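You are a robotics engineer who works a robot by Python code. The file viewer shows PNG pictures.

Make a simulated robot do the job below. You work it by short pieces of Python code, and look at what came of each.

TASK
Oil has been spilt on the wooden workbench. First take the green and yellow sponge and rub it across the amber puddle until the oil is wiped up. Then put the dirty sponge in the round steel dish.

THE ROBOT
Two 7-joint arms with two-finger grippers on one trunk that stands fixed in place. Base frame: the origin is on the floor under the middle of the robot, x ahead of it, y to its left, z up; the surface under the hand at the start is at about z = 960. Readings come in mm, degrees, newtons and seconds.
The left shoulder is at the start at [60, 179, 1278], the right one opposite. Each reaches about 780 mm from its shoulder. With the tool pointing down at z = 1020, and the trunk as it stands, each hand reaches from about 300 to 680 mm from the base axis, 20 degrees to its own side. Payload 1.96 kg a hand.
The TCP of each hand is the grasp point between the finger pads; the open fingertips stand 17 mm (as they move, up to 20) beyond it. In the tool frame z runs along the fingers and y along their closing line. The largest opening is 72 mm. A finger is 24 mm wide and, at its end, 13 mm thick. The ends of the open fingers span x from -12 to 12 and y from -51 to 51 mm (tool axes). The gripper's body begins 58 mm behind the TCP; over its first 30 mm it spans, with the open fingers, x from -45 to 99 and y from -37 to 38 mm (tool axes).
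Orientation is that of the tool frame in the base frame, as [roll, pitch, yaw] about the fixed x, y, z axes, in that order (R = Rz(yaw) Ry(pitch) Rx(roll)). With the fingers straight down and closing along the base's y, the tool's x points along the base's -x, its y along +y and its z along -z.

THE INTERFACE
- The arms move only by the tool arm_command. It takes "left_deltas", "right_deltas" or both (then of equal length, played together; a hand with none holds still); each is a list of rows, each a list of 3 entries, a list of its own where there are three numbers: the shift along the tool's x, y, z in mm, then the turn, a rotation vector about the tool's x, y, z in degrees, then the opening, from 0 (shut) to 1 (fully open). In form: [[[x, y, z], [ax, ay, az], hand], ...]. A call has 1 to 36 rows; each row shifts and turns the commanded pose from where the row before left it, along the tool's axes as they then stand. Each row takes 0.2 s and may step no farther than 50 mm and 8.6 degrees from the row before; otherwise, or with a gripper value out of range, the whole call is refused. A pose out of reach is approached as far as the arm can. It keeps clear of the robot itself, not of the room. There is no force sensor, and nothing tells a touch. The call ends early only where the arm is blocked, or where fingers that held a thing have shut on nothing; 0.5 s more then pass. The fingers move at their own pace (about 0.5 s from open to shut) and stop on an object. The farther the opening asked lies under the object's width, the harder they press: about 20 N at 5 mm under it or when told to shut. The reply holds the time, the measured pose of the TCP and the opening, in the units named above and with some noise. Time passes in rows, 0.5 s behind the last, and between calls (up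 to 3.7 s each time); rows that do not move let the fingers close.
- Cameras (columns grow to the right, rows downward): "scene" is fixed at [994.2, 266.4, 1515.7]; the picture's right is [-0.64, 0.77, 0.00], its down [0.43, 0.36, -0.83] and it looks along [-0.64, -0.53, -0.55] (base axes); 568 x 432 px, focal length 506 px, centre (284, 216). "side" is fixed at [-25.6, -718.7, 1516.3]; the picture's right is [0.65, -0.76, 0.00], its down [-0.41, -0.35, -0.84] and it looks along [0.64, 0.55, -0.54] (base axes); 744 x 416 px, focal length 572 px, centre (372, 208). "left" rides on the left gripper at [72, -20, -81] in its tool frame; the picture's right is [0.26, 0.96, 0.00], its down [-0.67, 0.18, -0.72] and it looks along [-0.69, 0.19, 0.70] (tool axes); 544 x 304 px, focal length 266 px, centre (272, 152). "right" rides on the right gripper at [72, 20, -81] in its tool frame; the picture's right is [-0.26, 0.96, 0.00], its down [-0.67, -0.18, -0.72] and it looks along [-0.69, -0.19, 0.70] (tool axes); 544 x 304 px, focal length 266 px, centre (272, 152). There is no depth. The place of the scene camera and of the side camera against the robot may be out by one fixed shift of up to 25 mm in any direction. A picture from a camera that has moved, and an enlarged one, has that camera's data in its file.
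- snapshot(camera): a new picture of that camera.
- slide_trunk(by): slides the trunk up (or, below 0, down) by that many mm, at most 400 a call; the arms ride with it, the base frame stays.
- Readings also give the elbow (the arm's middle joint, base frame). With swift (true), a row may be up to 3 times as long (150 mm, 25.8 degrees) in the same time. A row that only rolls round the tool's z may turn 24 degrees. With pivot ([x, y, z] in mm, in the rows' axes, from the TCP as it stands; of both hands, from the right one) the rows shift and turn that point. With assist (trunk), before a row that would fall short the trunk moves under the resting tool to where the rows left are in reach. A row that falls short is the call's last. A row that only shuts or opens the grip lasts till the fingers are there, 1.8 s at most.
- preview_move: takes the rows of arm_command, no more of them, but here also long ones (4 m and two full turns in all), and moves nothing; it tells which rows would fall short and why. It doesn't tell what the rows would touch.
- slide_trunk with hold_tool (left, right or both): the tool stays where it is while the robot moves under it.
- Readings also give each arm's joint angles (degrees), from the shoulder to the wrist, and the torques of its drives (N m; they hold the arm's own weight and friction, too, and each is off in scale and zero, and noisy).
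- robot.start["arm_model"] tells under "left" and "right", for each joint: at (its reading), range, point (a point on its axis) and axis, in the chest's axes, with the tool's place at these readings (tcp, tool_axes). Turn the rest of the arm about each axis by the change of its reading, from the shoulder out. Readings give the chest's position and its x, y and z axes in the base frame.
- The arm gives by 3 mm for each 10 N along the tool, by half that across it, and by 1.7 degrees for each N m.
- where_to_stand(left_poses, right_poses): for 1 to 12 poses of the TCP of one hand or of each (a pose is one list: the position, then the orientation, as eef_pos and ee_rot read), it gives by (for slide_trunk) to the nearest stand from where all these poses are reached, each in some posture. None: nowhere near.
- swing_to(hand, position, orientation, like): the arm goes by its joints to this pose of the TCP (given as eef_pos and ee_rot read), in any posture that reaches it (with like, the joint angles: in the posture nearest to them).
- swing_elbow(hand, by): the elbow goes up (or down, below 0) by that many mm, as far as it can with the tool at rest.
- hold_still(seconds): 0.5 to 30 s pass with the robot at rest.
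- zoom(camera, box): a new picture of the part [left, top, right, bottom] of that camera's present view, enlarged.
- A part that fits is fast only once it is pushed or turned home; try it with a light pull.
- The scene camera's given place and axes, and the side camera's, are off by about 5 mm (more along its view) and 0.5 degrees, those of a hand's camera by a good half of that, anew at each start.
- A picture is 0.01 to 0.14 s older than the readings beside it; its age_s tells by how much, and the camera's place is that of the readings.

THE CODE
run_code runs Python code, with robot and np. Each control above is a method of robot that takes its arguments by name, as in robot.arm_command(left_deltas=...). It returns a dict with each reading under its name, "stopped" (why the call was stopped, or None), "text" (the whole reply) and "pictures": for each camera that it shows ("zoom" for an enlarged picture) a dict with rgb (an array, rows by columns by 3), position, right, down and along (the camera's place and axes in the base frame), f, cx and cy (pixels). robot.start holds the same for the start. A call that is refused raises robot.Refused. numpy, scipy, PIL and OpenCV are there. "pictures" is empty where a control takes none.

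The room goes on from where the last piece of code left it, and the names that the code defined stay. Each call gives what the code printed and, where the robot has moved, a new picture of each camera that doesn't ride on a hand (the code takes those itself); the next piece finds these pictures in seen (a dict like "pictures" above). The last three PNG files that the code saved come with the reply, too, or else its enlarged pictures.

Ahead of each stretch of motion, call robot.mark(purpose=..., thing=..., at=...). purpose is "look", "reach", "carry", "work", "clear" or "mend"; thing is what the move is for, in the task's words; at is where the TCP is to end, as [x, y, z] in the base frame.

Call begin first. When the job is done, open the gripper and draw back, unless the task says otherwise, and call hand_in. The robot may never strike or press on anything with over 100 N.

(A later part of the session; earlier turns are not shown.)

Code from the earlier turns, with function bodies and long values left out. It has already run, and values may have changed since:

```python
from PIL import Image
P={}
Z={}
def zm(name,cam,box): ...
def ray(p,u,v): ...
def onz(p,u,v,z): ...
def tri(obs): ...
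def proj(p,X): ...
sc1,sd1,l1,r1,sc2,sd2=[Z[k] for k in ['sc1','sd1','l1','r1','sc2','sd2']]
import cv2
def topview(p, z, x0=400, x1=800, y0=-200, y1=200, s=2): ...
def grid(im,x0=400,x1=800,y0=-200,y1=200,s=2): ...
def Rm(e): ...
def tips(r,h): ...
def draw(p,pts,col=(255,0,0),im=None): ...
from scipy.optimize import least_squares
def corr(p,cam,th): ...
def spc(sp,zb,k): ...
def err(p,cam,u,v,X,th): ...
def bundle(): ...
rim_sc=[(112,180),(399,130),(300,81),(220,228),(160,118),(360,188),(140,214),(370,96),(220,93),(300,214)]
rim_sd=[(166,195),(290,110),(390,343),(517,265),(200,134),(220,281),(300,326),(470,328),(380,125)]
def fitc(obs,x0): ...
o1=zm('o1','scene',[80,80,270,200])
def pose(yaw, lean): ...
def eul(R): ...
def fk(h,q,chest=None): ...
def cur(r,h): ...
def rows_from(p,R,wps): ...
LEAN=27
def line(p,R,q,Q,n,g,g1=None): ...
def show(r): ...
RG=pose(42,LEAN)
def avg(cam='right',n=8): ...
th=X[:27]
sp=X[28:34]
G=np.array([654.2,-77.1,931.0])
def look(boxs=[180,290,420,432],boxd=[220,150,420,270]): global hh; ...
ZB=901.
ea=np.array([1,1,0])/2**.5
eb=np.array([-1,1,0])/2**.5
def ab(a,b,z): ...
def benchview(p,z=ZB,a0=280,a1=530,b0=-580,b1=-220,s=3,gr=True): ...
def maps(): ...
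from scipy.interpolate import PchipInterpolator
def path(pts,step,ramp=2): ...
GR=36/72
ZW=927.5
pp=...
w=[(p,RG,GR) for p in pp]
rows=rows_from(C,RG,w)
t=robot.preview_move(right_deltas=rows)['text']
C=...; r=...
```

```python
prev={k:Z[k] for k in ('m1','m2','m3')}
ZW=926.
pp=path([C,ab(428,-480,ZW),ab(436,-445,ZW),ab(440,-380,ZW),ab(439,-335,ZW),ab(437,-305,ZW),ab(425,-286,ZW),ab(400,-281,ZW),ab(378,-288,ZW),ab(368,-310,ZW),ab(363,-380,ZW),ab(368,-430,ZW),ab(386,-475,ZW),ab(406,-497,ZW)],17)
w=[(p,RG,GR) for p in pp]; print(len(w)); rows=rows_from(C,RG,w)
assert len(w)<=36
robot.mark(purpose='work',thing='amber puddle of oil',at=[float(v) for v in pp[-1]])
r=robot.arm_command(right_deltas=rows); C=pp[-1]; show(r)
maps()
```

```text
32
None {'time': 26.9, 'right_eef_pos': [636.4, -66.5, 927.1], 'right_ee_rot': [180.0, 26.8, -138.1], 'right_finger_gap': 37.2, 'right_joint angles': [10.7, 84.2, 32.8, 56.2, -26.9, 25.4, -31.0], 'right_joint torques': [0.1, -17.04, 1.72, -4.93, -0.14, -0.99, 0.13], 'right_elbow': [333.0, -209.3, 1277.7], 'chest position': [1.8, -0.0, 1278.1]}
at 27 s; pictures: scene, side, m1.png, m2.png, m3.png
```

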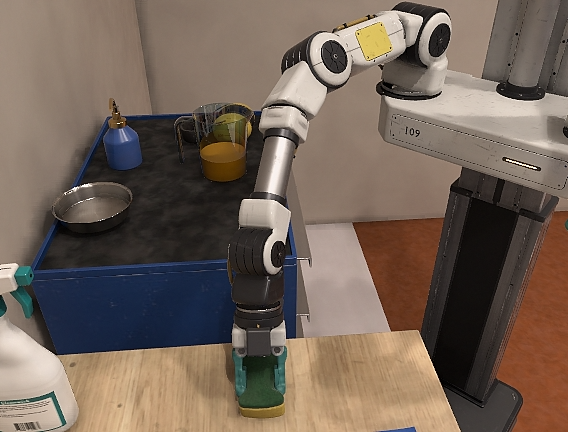

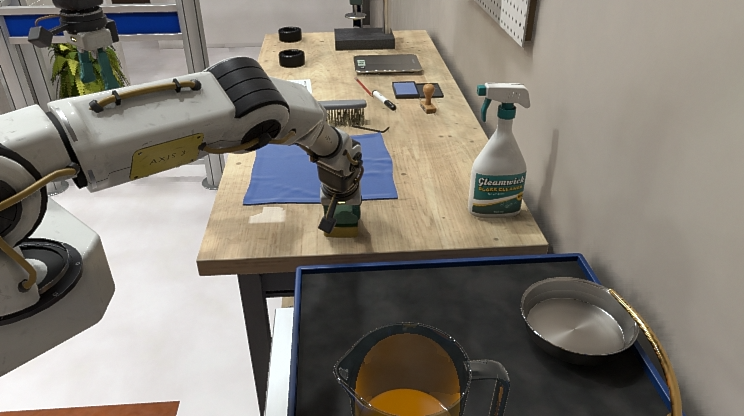

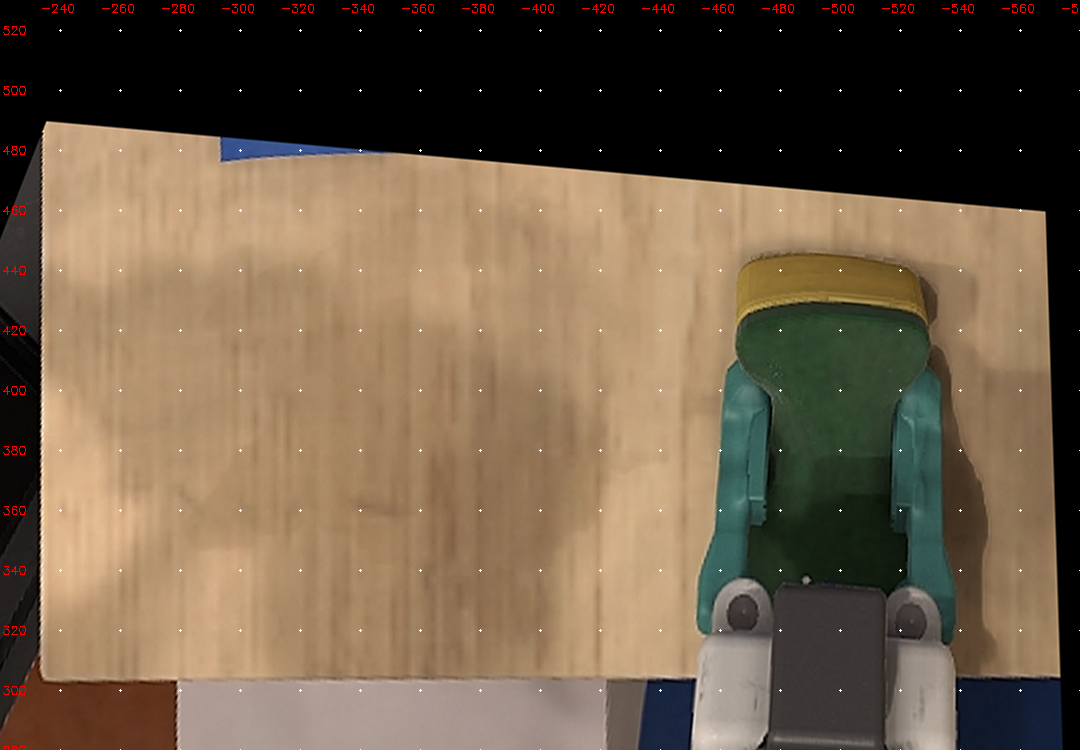

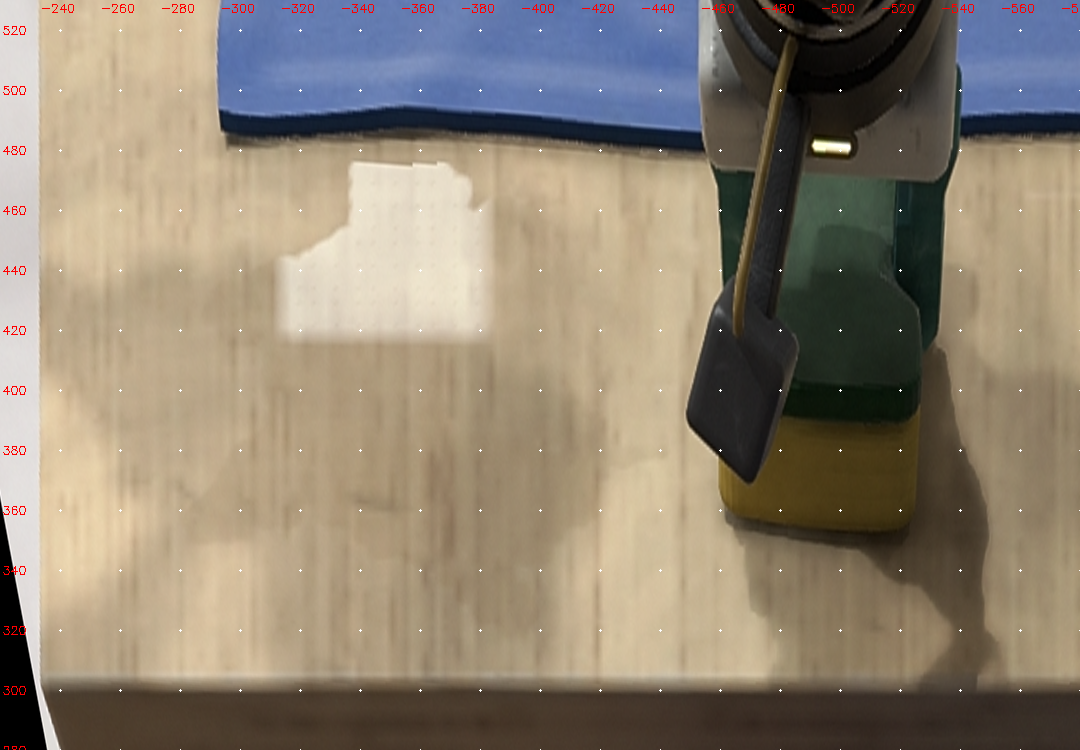

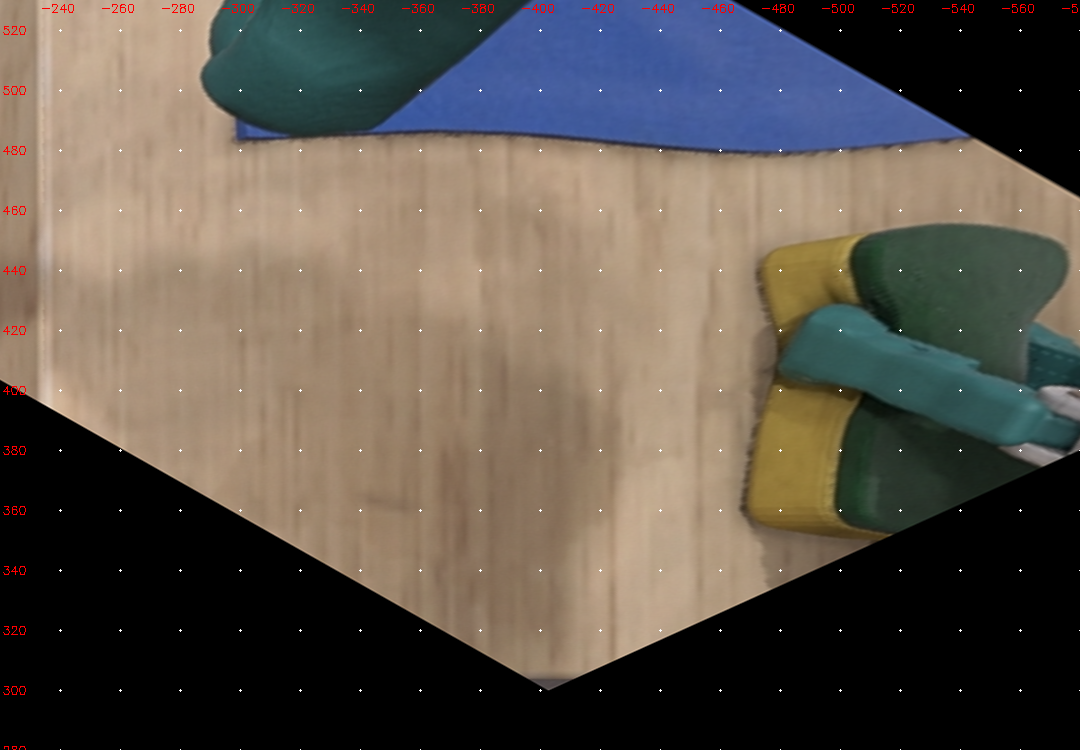

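```python
def bv(p): return benchview(p,gr=False).astype(float)
def at(im,a,b,k=12): 
    i,j=(530-a)*3,(-220-b)*3; return im[i-k:i+k,j-k:j+k].mean((0,1)).round(1)
for k in ('m1','m2','m3'):
    A,B=bv(prev[k]),bv(Z[k])
    print(k)
    for a,b in [(360,-298),(338,-298),(400,-340),(440,-350),(462,-322),(450,-410),(380,-380),(430,-302)]:
        print('  ',(a,b),at(A,a,b),at(B,a,b),(at(B,a,b)/np.maximum(at(A,a,b),1)).round(3))
A,B=[cv2.GaussianBlur(bv(p),(0,0),3) for p in (prev['m1'],Z['m1'])]
Image.fromarray(np.clip(128+(B/(A+1e-3)-1)*1200,0,255).astype('u1')).save('d1.png')
p=robot.zoom(camera='side',box=[215,185,345,262])['pictures']['zoom']; Image.fromarray(p['rgb']).resize((1488,832),Image.LANCZOS).save('d2.png')
p=robot.snapshot(camera='right')['pictures']['right']; Image.fromarray(p['rgb']).resize((1088,608),Image.LANCZOS).save('d3.png')
```

```text
m1
   (360, -298) [169.4 135.2  97.8] [171.7 138.3 102. ] [1.014 1.023 1.043]
   (338, -298) [203.  165.5 126.9] [203.2 165.8 127.1] [1.001 1.002 1.002]
   (400, -340) [162.2 129.3  93.9] [164.  131.9  97.4] [1.011 1.02  1.037]
   (440, -350) [180.2 145.9 109.3] [182.7 149.2 113.1] [1.014 1.023 1.035]
   (462, -322) [190.7 156.6 121.2] [190.3 156.6 120.9] [0.998 1.    0.998]
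   (450, -410) [182.3 148.  112. ] [185.6 151.9 116.3] [1.018 1.026 1.038]
   (380, -380) [146.2 113.7  80.7] [146.5 116.3  85. ] [1.002 1.023 1.053]
   (430, -302) [164.1 132.5  96.7] [166.1 135.6 101. ] [1.012 1.023 1.044]
m2
   (360, -298) [178.5 156.8 124.4] [181.3 160.8 129.8] [1.016 1.026 1.043]
   (338, -298) [214.3 191.7 158. ] [214.1 191.6 157.7] [0.999 0.999 0.998]
   (400, -340) [170.1 149.  117.6] [172.6 152.3 122.3] [1.015 1.022 1.04 ]
   (440, -350) [245.  240.5 226. ] [230.7 220.2 199.2] [0.942 0.916 0.881]
   (462, -322) [201.2 180.1 148.8] [200.7 179.9 148.6] [0.998 0.999 0.999]
   (450, -410) [187.  165.7 133.6] [191.1 170.3 138.8] [1.022 1.028 1.039]
   (380, -380) [153.5 131.7 102. ] [154.1 135.5 107.4] [1.004 1.029 1.053]
   (430, -302) [171.4 151.7 120. ] [174.5 155.9 125.7] [1.018 1.028 1.048]
m3
   (360, -298) [92.2 77.5 62.3] [101.1  85.8  70.7] [1.097 1.107 1.135]
   (338, -298) [0. 0. 0.] [0. 0. 0.] [0. 0. 0.]
   (400, -340) [143.8 119.9  95.7] [154.9 130.6 105.8] [1.077 1.089 1.106]
   (440, -350) [159.3 135.  110.5] [171.9 146.8 121.9] [1.079 1.087 1.103]
   (462, -322) [170.6 147.5 124.8] [180.9 156.7 133. ] [1.06  1.062 1.066]
   (450, -410) [155.5 131.  107.7] [168.1 142.7 119.1] [1.081 1.089 1.106]
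   (380, -380) [132.3 108.6  84.9] [141.1 118.4  95.3] [1.067 1.09  1.122]
   (430, -302) [146.8 124.4 100.5] [158.2 135.6 112. ] [1.078 1.09  1.114]
at 27 s; pictures: d1.png, d2.png, d3.png
```

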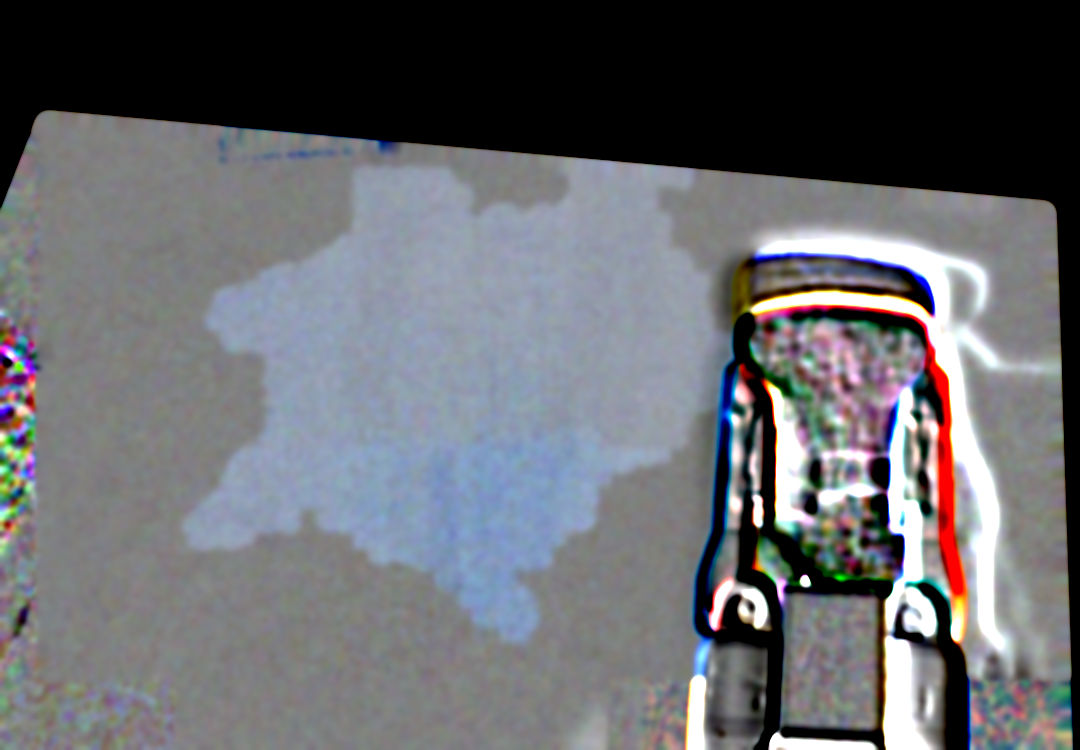

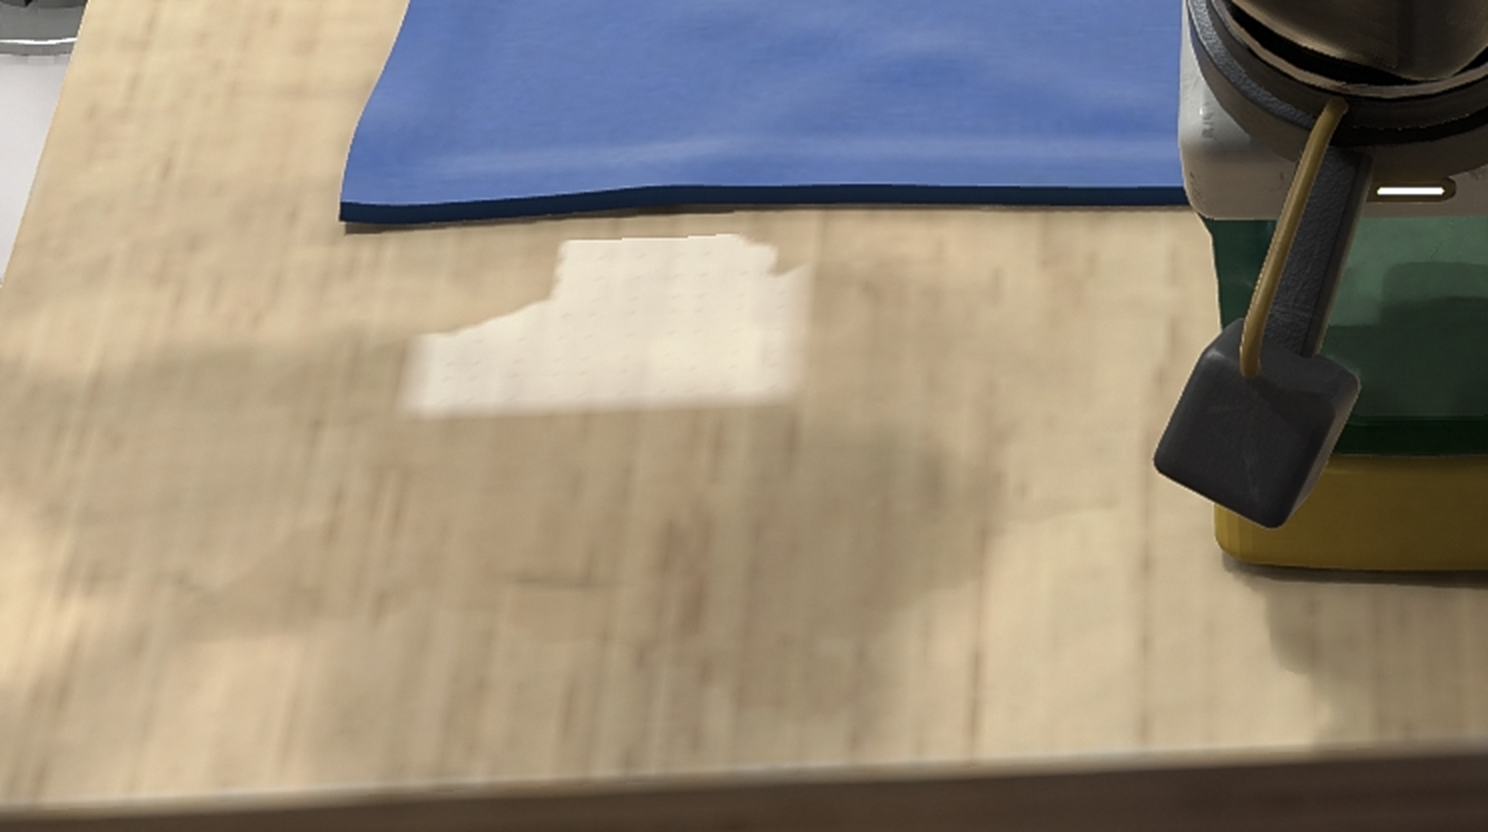

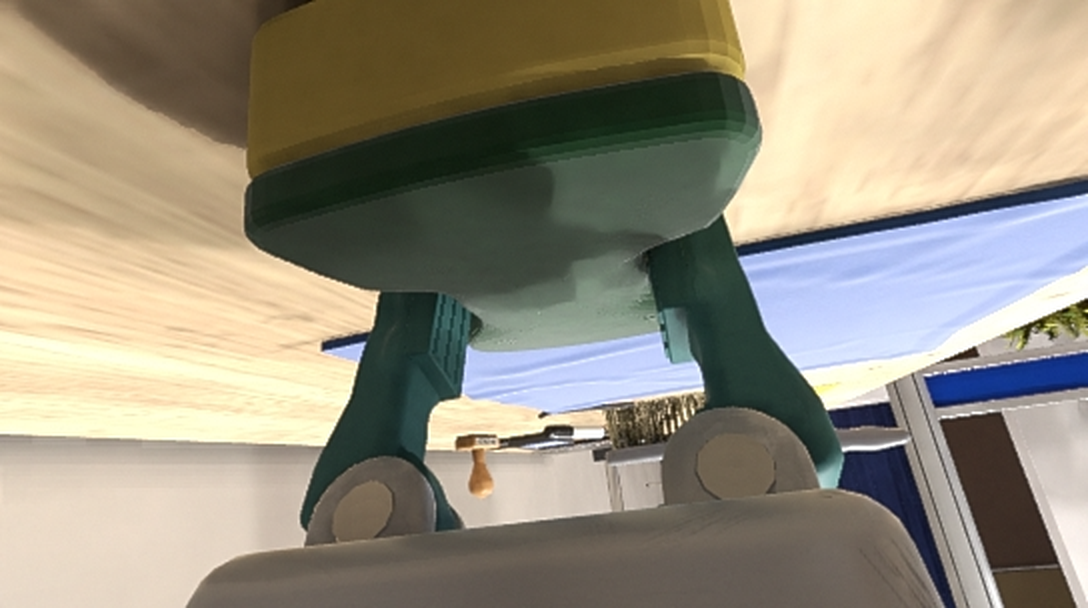

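```python
prev2={k:Z[k] for k in ('m1','m2','m3')}
dc,res=fitc([(corr(sc2,'scene',th),u,v) for u,v in rim_sc]+[(corr(sd2,'side',th),u,v) for u,v in rim_sd],[630,-490,990,75]); print(dc)
print(tri([(corr(sc2,'scene',th),271,195),(corr(sd2,'side',th),325,265)]))
fl=[(corr(sc2,'scene',th),u,v) for u,v in [(149,208),(180,172),(230,146),(290,134),(345,140),(380,158)]]+[(corr(sd2,'side',th),u,v) for u,v in [(185,230),(215,189),(285,172),(370,188),(435,229),(473,300)]]
print('floor',fitc(fl,[573,-560,965,65]))
print('hand cam rim',[np.linalg.norm(onz(corr(P['right'],'right',th),u/2,v/2,dc[2])[:2]-dc[:2]).round(1) for u,v in [(238,335),(260,304),(300,297),(262,381),(300,400)]])
print('spout',tri([(corr(o1,'scene',th),91,127),(corr(sd2,'side',th),432,149)]))
YD=-36; RD=pose(YD,LEAN); hd=np.array([np.cos(np.radians(YD)),np.sin(np.radians(YD)),0])
D=np.array([dc[0],dc[1],1050.])+4*hd
pp=path([C,C+[-2,-3,30],[625,-110,1015],[608,-220,1060],[592,-400,1072],[580,-520,1066],D],36,3)
s=np.r_[0,np.cumsum(np.linalg.norm(np.diff(np.vstack([C,pp]),axis=0),axis=1))][1:]; u=np.clip((s-25)/(s[-1]-40),0,1); u=.5*u+.5*(.5-.5*np.cos(np.pi*u))
w=[(p,pose(42+(YD-42)*k,LEAN),GR) for p,k in zip(pp,u)]; rows=rows_from(C,RG,w)
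print(len(rows),max(np.linalg.norm(x[0]) for x in rows),max(np.linalg.norm(x[1]) for x in rows)); print(pp.round())
print(robot.preview_move(right_deltas=rows_from(C,RG,w+[(D-[0,0,56],RD,GR)]))['text'])
```

```text
[ 572.9 -556.8 1001.9   74.9]
(array([ 572.7, -555.9,  972.7]), [0.7, 0.7])
floor (array([ 571.9, -556.3,  974.2,   62.3]), array([ 2.2,  0. ,  0.9,  1. , -1.2, -0.6,  0.6,  0.7, -0.2, -0.6, -1.8, -0.9]))
hand cam rim [np.float64(75.5), np.float64(76.2), np.float64(73.8), np.float64(80.3), np.float64(79.6)]
spout (array([ 465.1, -611.3, 1140. ]), [2.0, 2.0])
19 35.71266772627762 6.736269074414032
[[ 638.  -65.  935.]
 [ 637.  -67.  953.]
 [ 634.  -76.  977.]
 [ 628.  -98. 1005.]
 [ 622. -126. 1026.]
 [ 617. -157. 1042.]
 [ 612. -191. 1054.]
 [ 607. -225. 1061.]
 [ 604. -261. 1065.]
 [ 601. -296. 1068.]
 [ 598. -332. 1070.]
 [ 595. -367. 1072.]
 [ 592. -403. 1072.]
 [ 588. -438. 1071.]
 [ 585. -474. 1070.]
 [ 581. -509. 1067.]
 [ 578. -535. 1062.]
 [ 577. -551. 1054.]
 [ 576. -559. 1050.]]
every row is in reach
at 27 s; pictures: scene, side
```

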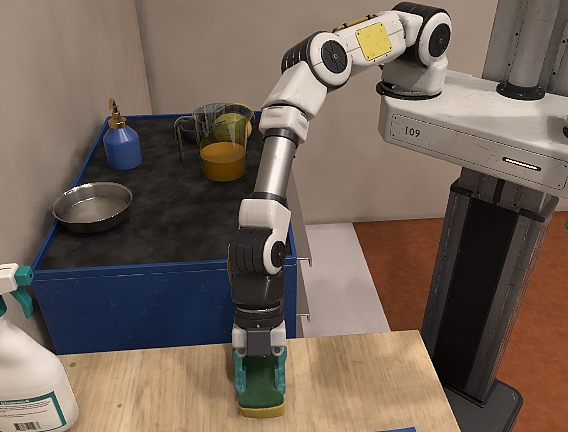

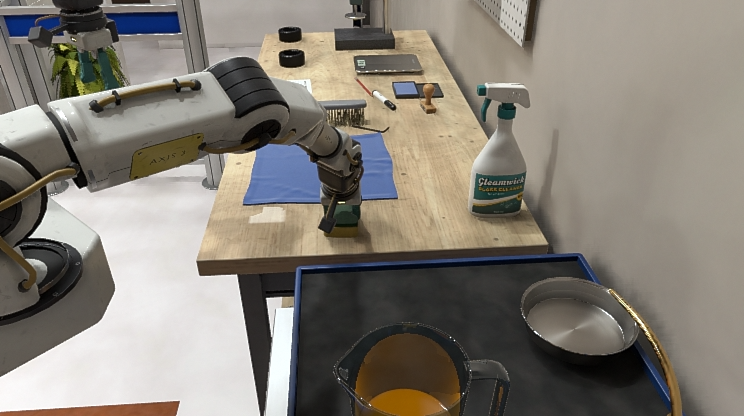

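```python
robot.mark(purpose='carry',thing='dirty sponge to the round steel dish',at=[float(D[0]),float(D[1]),1001.])
r=robot.arm_command(right_deltas=rows); C=D.copy(); show(r)
maps()
A,B=bv(prev2['m2']),bv(Z['m2'])
for a,b in [(360,-298),(440,-350),(462,-322),(450,-410)]: print((a,b),at(A,a,b),at(B,a,b))
look([20,130,180,260],[490,240,690,380])
```

```text
None {'time': 31.8, 'right_eef_pos': [574.3, -562.4, 1049.8], 'right_ee_rot': [179.9, 27.1, 143.9], 'right_finger_gap': 37.2, 'right_joint angles': [40.6, 68.6, 8.0, 51.6, -10.7, 33.0, 4.2], 'right_joint torques': [-0.15, -19.1, 0.36, -7.37, -0.03, -0.65, 0.1], 'right_elbow': [260.4, -347.3, 1344.0], 'chest position': [2.8, -1.4, 1276.4]}
(360, -298) [181.3 160.8 129.8] [184.9 164.7 133.8]
(440, -350) [230.7 220.2 199.2] [219.6 204.  179.7]
(462, -322) [200.7 179.9 148.6] [201.1 180.1 148.6]
(450, -410) [191.1 170.3 138.8] [194.3 173.5 142.5]
at 32 s; pictures: scene, side, h1.png, g1.png, g2.png
```

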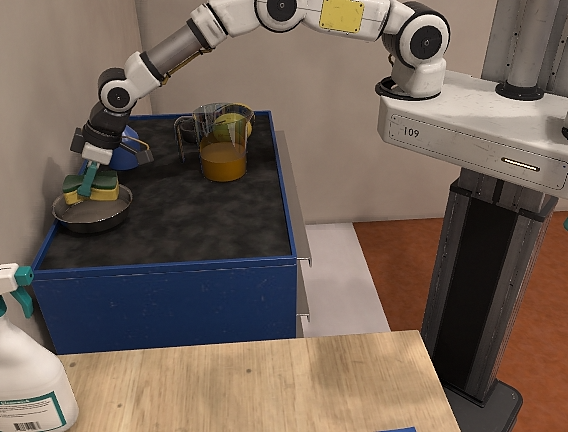

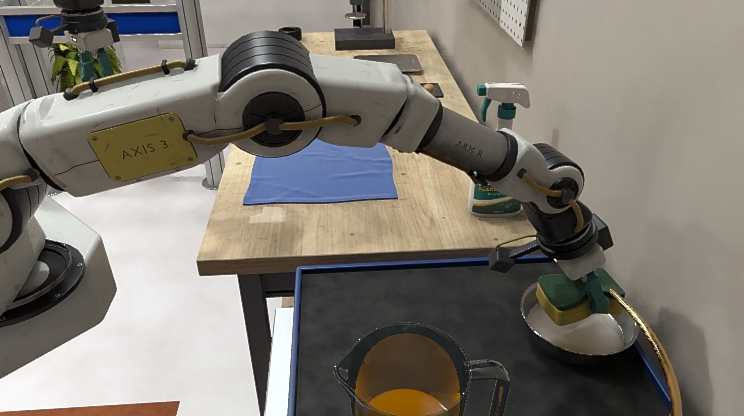

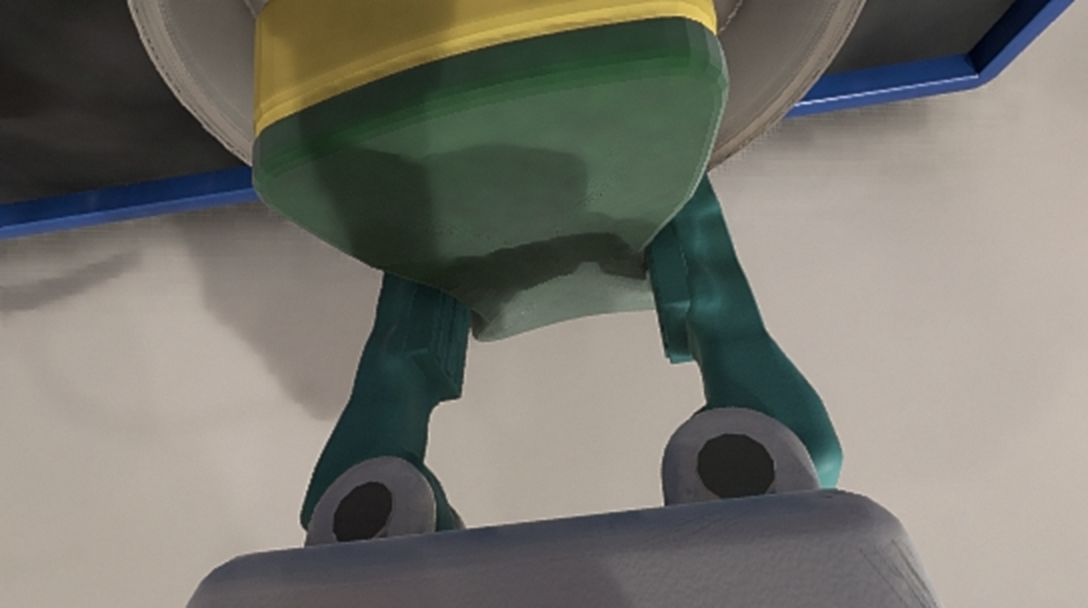

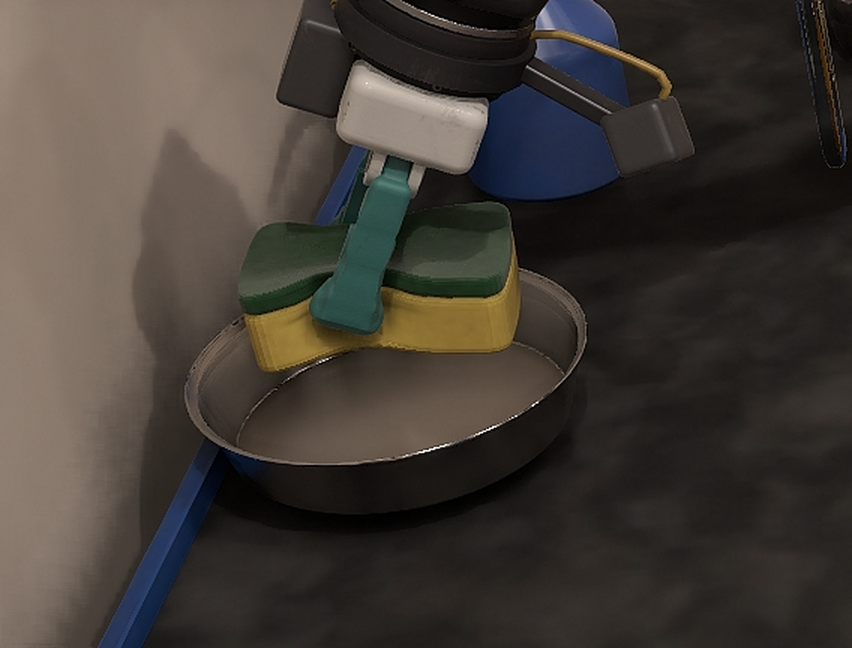

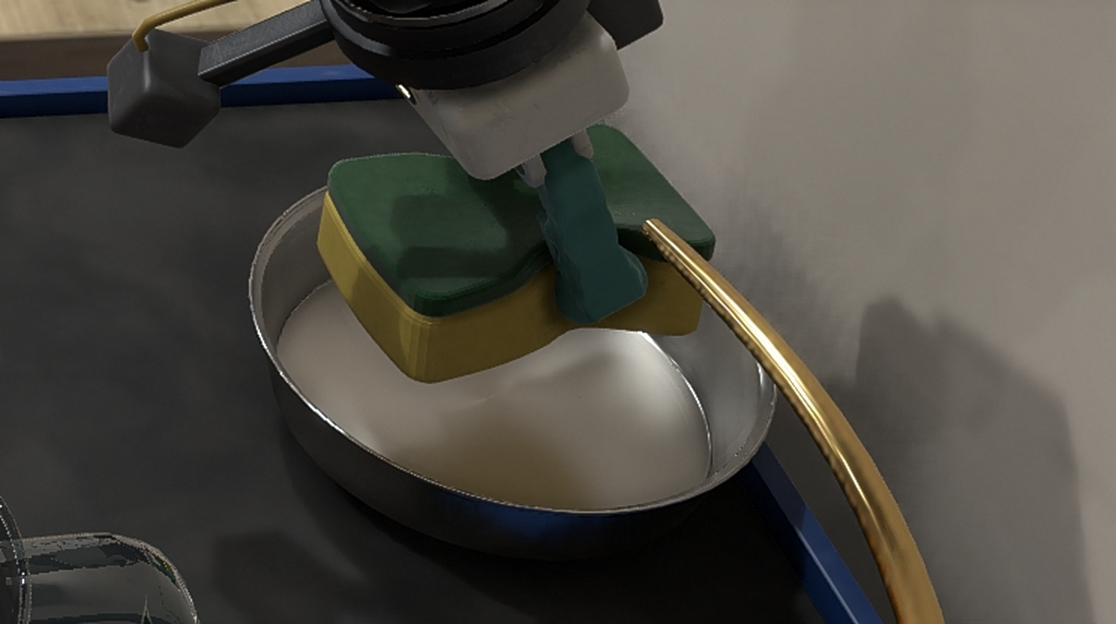

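```python
q1,q2=corr(Z['g1'],'scene',th),corr(Z['g2'],'side',th)
ob=[(q1,236,303,(1,1,1)),(q1,262,222,(1,-1,1)),(q1,510,200,(-1,-1,1)),(q1,508,282,(-1,1,1)),(q1,258,376,(1,1,0)),(q1,513,353,(-1,1,0)),
(q2,323,162,(-1,1,1)),(q2,422,303,(-1,-1,1)),(q2,722,244,(1,-1,1)),(q2,610,123,(1,1,1)),(q2,422,387,(-1,-1,0)),(q2,701,334,(1,-1,0))]
s=least_squares(lambda x:np.concatenate([proj(q,spc([x[0],x[1],x[2],92,62,31],x[3],k))-np.array([u,v])/1.5 for q,u,v,k in ob]),[573,-557,-36,1020]); print(s.x.round(1),s.fun.round(0))
qh=corr(hh,'right',th); print(hh['position']-RD@[72,20,-81])
hr=[(qh,u/2,v/2) for u,v in [(127,2),(160,72),(205,127),(250,164),(712,170),(790,112),(835,58),(866,2)]]
for z in (995,1002): 
    s2_=least_squares(lambda x:[np.linalg.norm(onz(q,u,v,z)[:2]-x[:2])-x[2] for q,u,v in hr],[573,-557,75]); print(z,s2_.x.round(1))
print(fitc([(q1,u/1.5,v/1.5) for u,v in [(250,490),(300,509),(360,515),(440,503),(520,468),(565,425)]]+[(q2,u/1.5,v/1.5) for u,v in [(285,415),(330,470),(420,530),(560,560),(660,540)]],[573,-557,960,65]))
Image.fromarray(benchview(Z['m1'])).save('m1.png');Image.fromarray(benchview(Z['m2'])).save('m2.png');Image.fromarray(benchview(Z['m3'])).save('m3.png')
```

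```text
[ 569.4 -553.   -36.8 1016.5] [ 4.  3.  0.  4.  0.  1. -3. -2.  3.  2.  4. -2.  1. -1.  4. -2.  6.  4. -0. -4. -8. -2.  4.  0.]
[ 572.8949016  -561.30297805 1048.81578752]
995 [ 580.8 -568.1   81.9]
1002 [ 575.  -562.1   75.8]
(array([ 573.9, -557.1,  972.7,   64.8]), array([ 0.4, -0.4,  0.3,  0.3, -0.6, -0.6,  0.7, -0.1,  0.5, -0. , -0.4]))
at 32 s; pictures: m1.png, m2.png, m3.png
```

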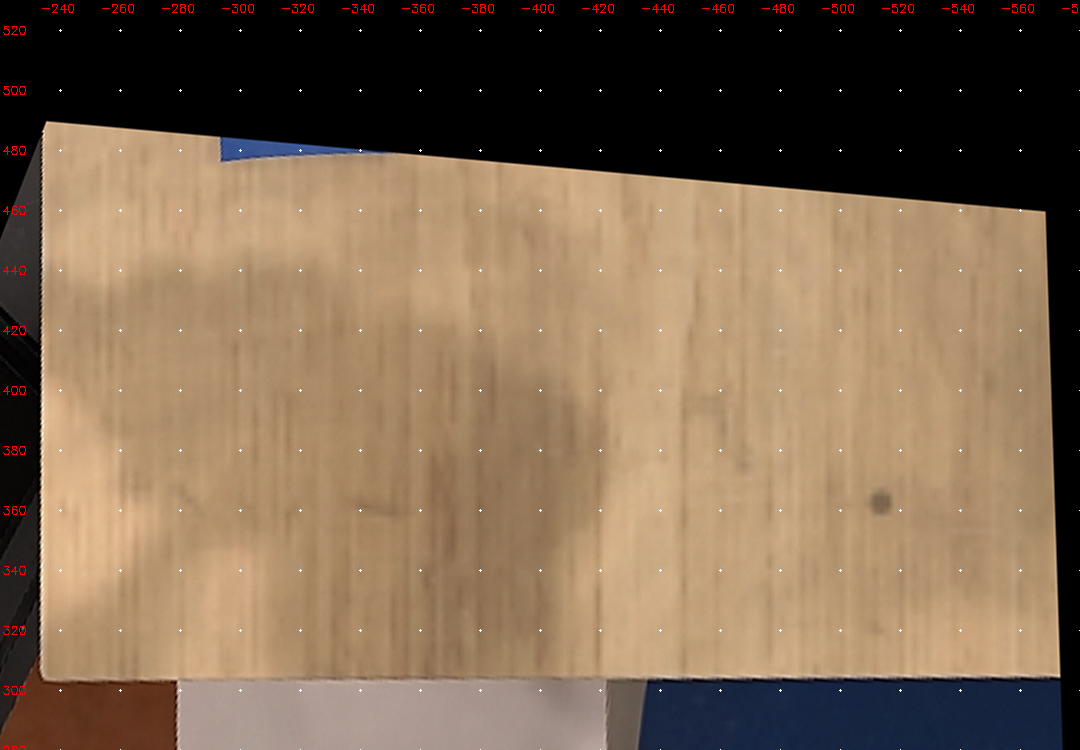

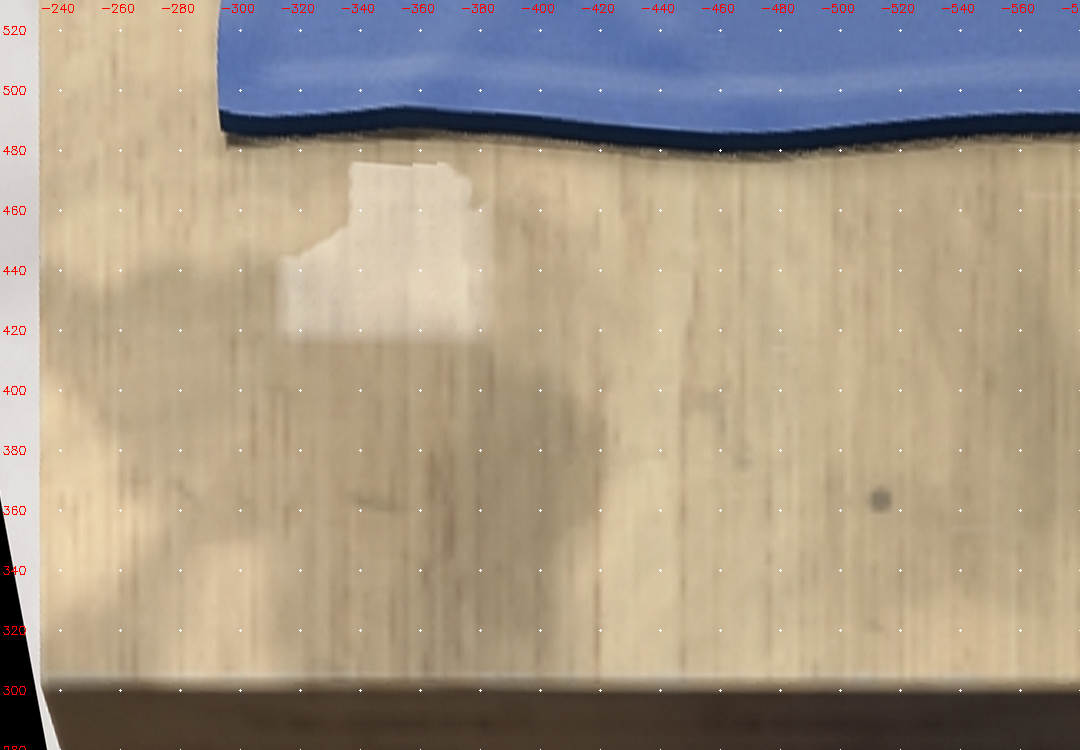

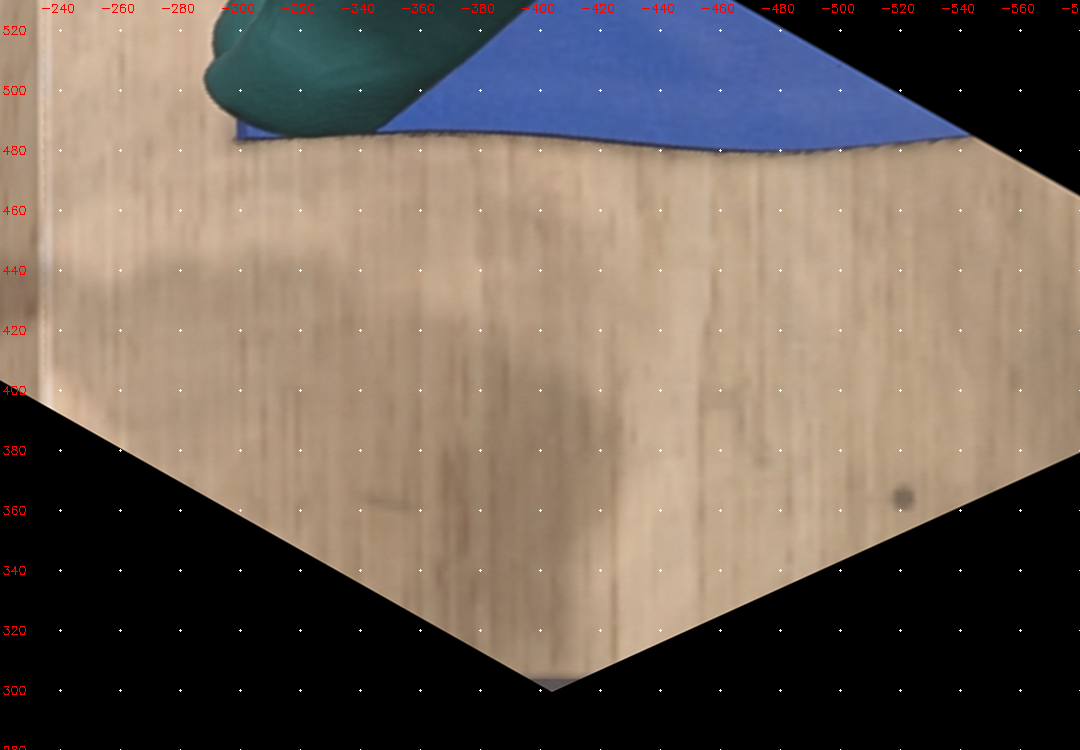

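```python
E=C+np.array([3.5,-3.8,-46.5])
w=line(C,RD,E,RD,6,GR)
robot.mark(purpose='carry',thing='dirty sponge to the round steel dish',at=[577.,-565.5,1003.])
r=robot.arm_command(right_deltas=rows_from(C,RD,w)); C=E; show(r)
look([20,130,180,260],[490,240,690,380])
```

```text
None {'time': 33.4, 'right_eef_pos': [577.3, -565.3, 1004.8], 'right_ee_rot': [-180.0, 27.2, 143.9], 'right_finger_gap': 37.2, 'right_joint angles': [40.0, 77.4, 7.8, 43.4, -10.6, 32.2, 3.5], 'right_joint torques': [-0.5, -17.88, 0.21, -6.17, -0.04, -0.4, 0.13], 'right_elbow': [269.1, -348.3, 1302.4], 'chest position': [2.4, -1.1, 1276.5]}
at 33 s; pictures: scene, side, h1.png, g1.png, g2.png
```

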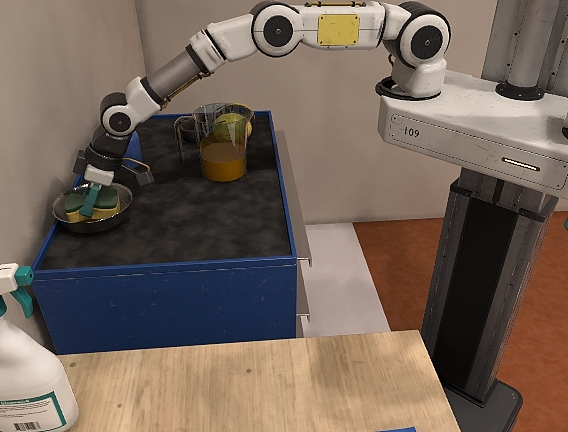

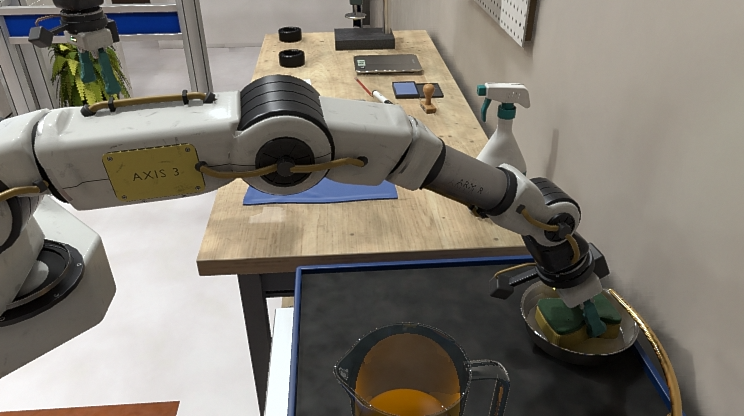

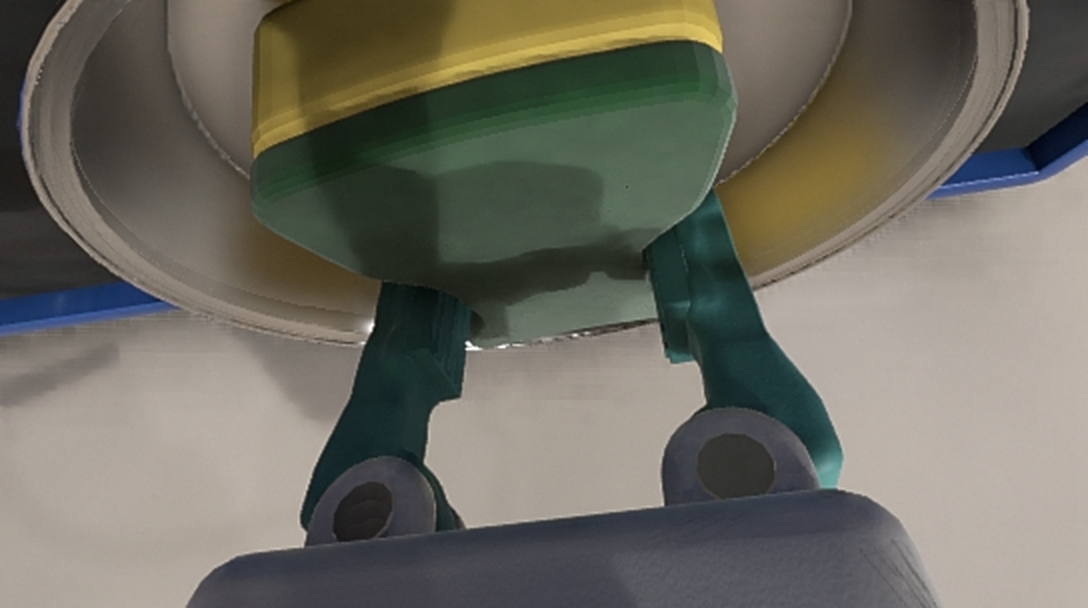

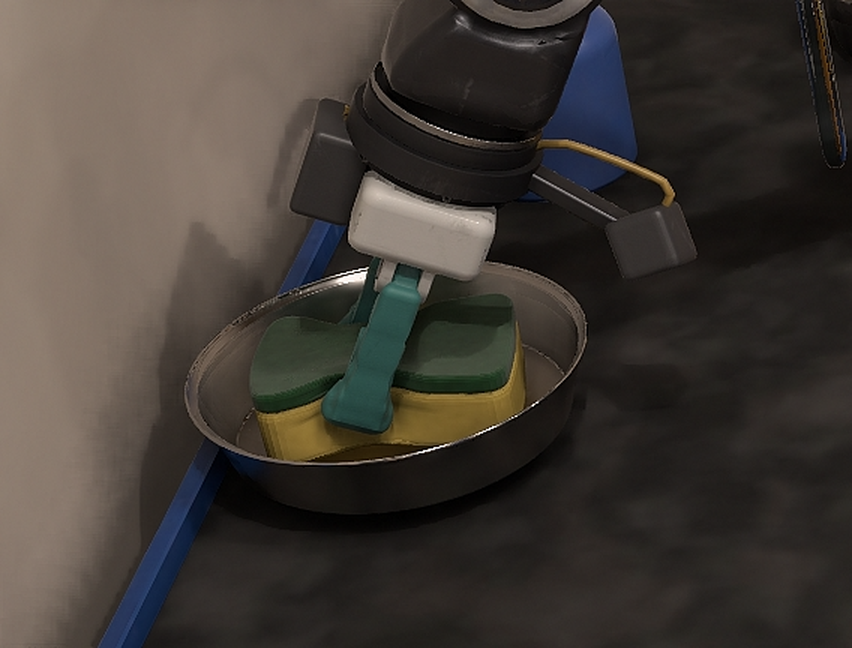

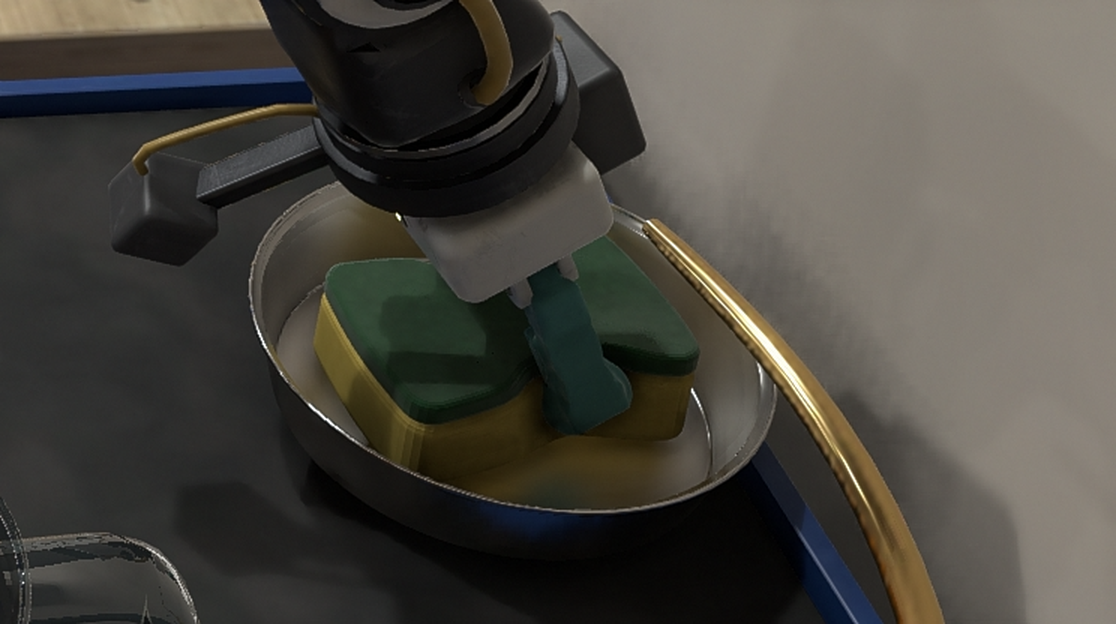

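```python
F=C-135*RD[:,2]
w=[(C,RD,1)]+line(C,RD,F,RD,8,1)
robot.mark(purpose='clear',thing='dirty sponge in the round steel dish',at=[float(v) for v in F+[-2,-2,1]])
r=robot.arm_command(right_deltas=rows_from(C,RD,w)); C=F; show(r)
look([20,130,180,260],[490,240,690,380])
p=robot.zoom(camera='side',box=[190,170,410,290])['pictures']['zoom']; Image.fromarray(p['rgb']).save('d2.png')
```

```text
None {'time': 36.2, 'right_eef_pos': [528.5, -528.5, 1123.9], 'right_ee_rot': [-180.0, 27.2, 143.9], 'right_finger_gap': 72.0, 'right_joint angles': [42.2, 46.2, 7.6, 78.4, -9.3, 28.6, 5.0], 'right_joint torques': [0.0, -16.56, 0.24, -7.25, -0.05, -0.62, 0.11], 'right_elbow': [223.1, -322.7, 1443.1], 'chest position': [2.5, -1.3, 1276.4]}
at 36 s; pictures: scene, side, g1.png, g2.png, d2.png
```

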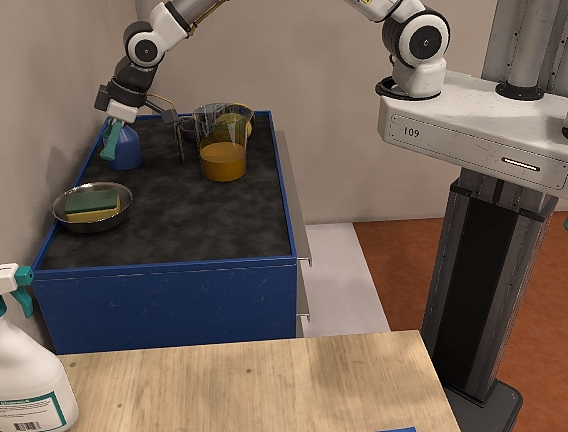

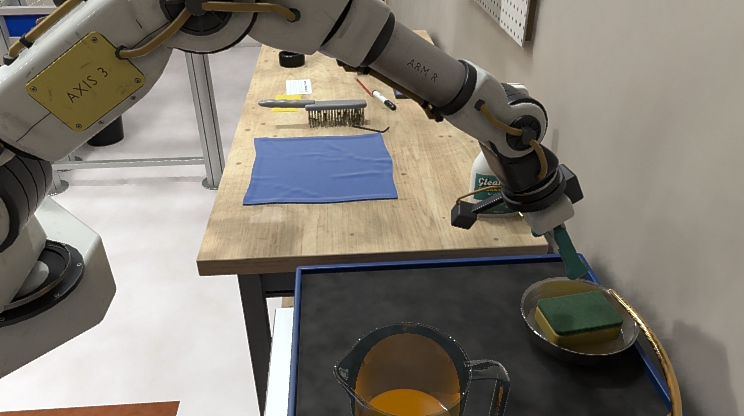

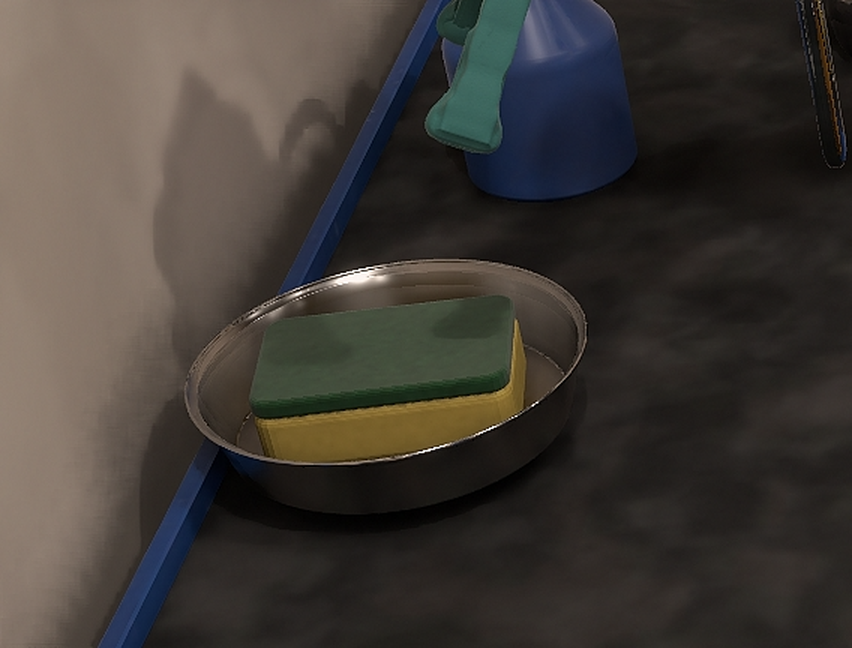

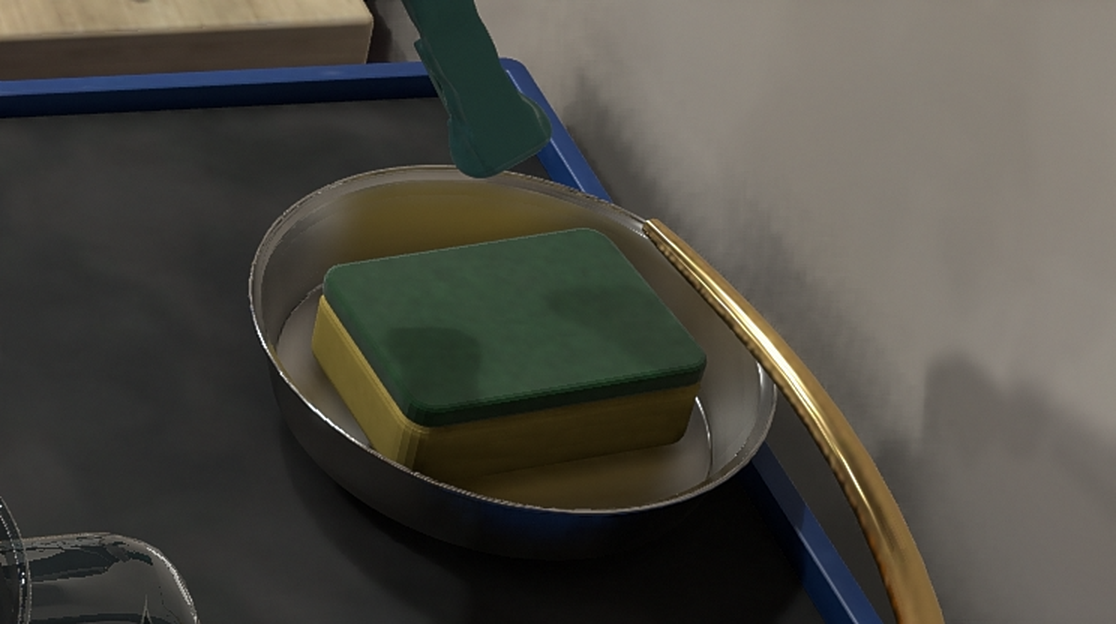

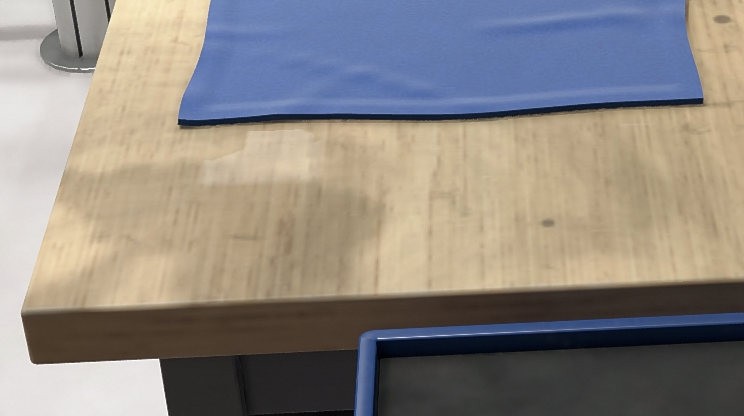

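Request:
hand_in()

```text
Handed in.
```

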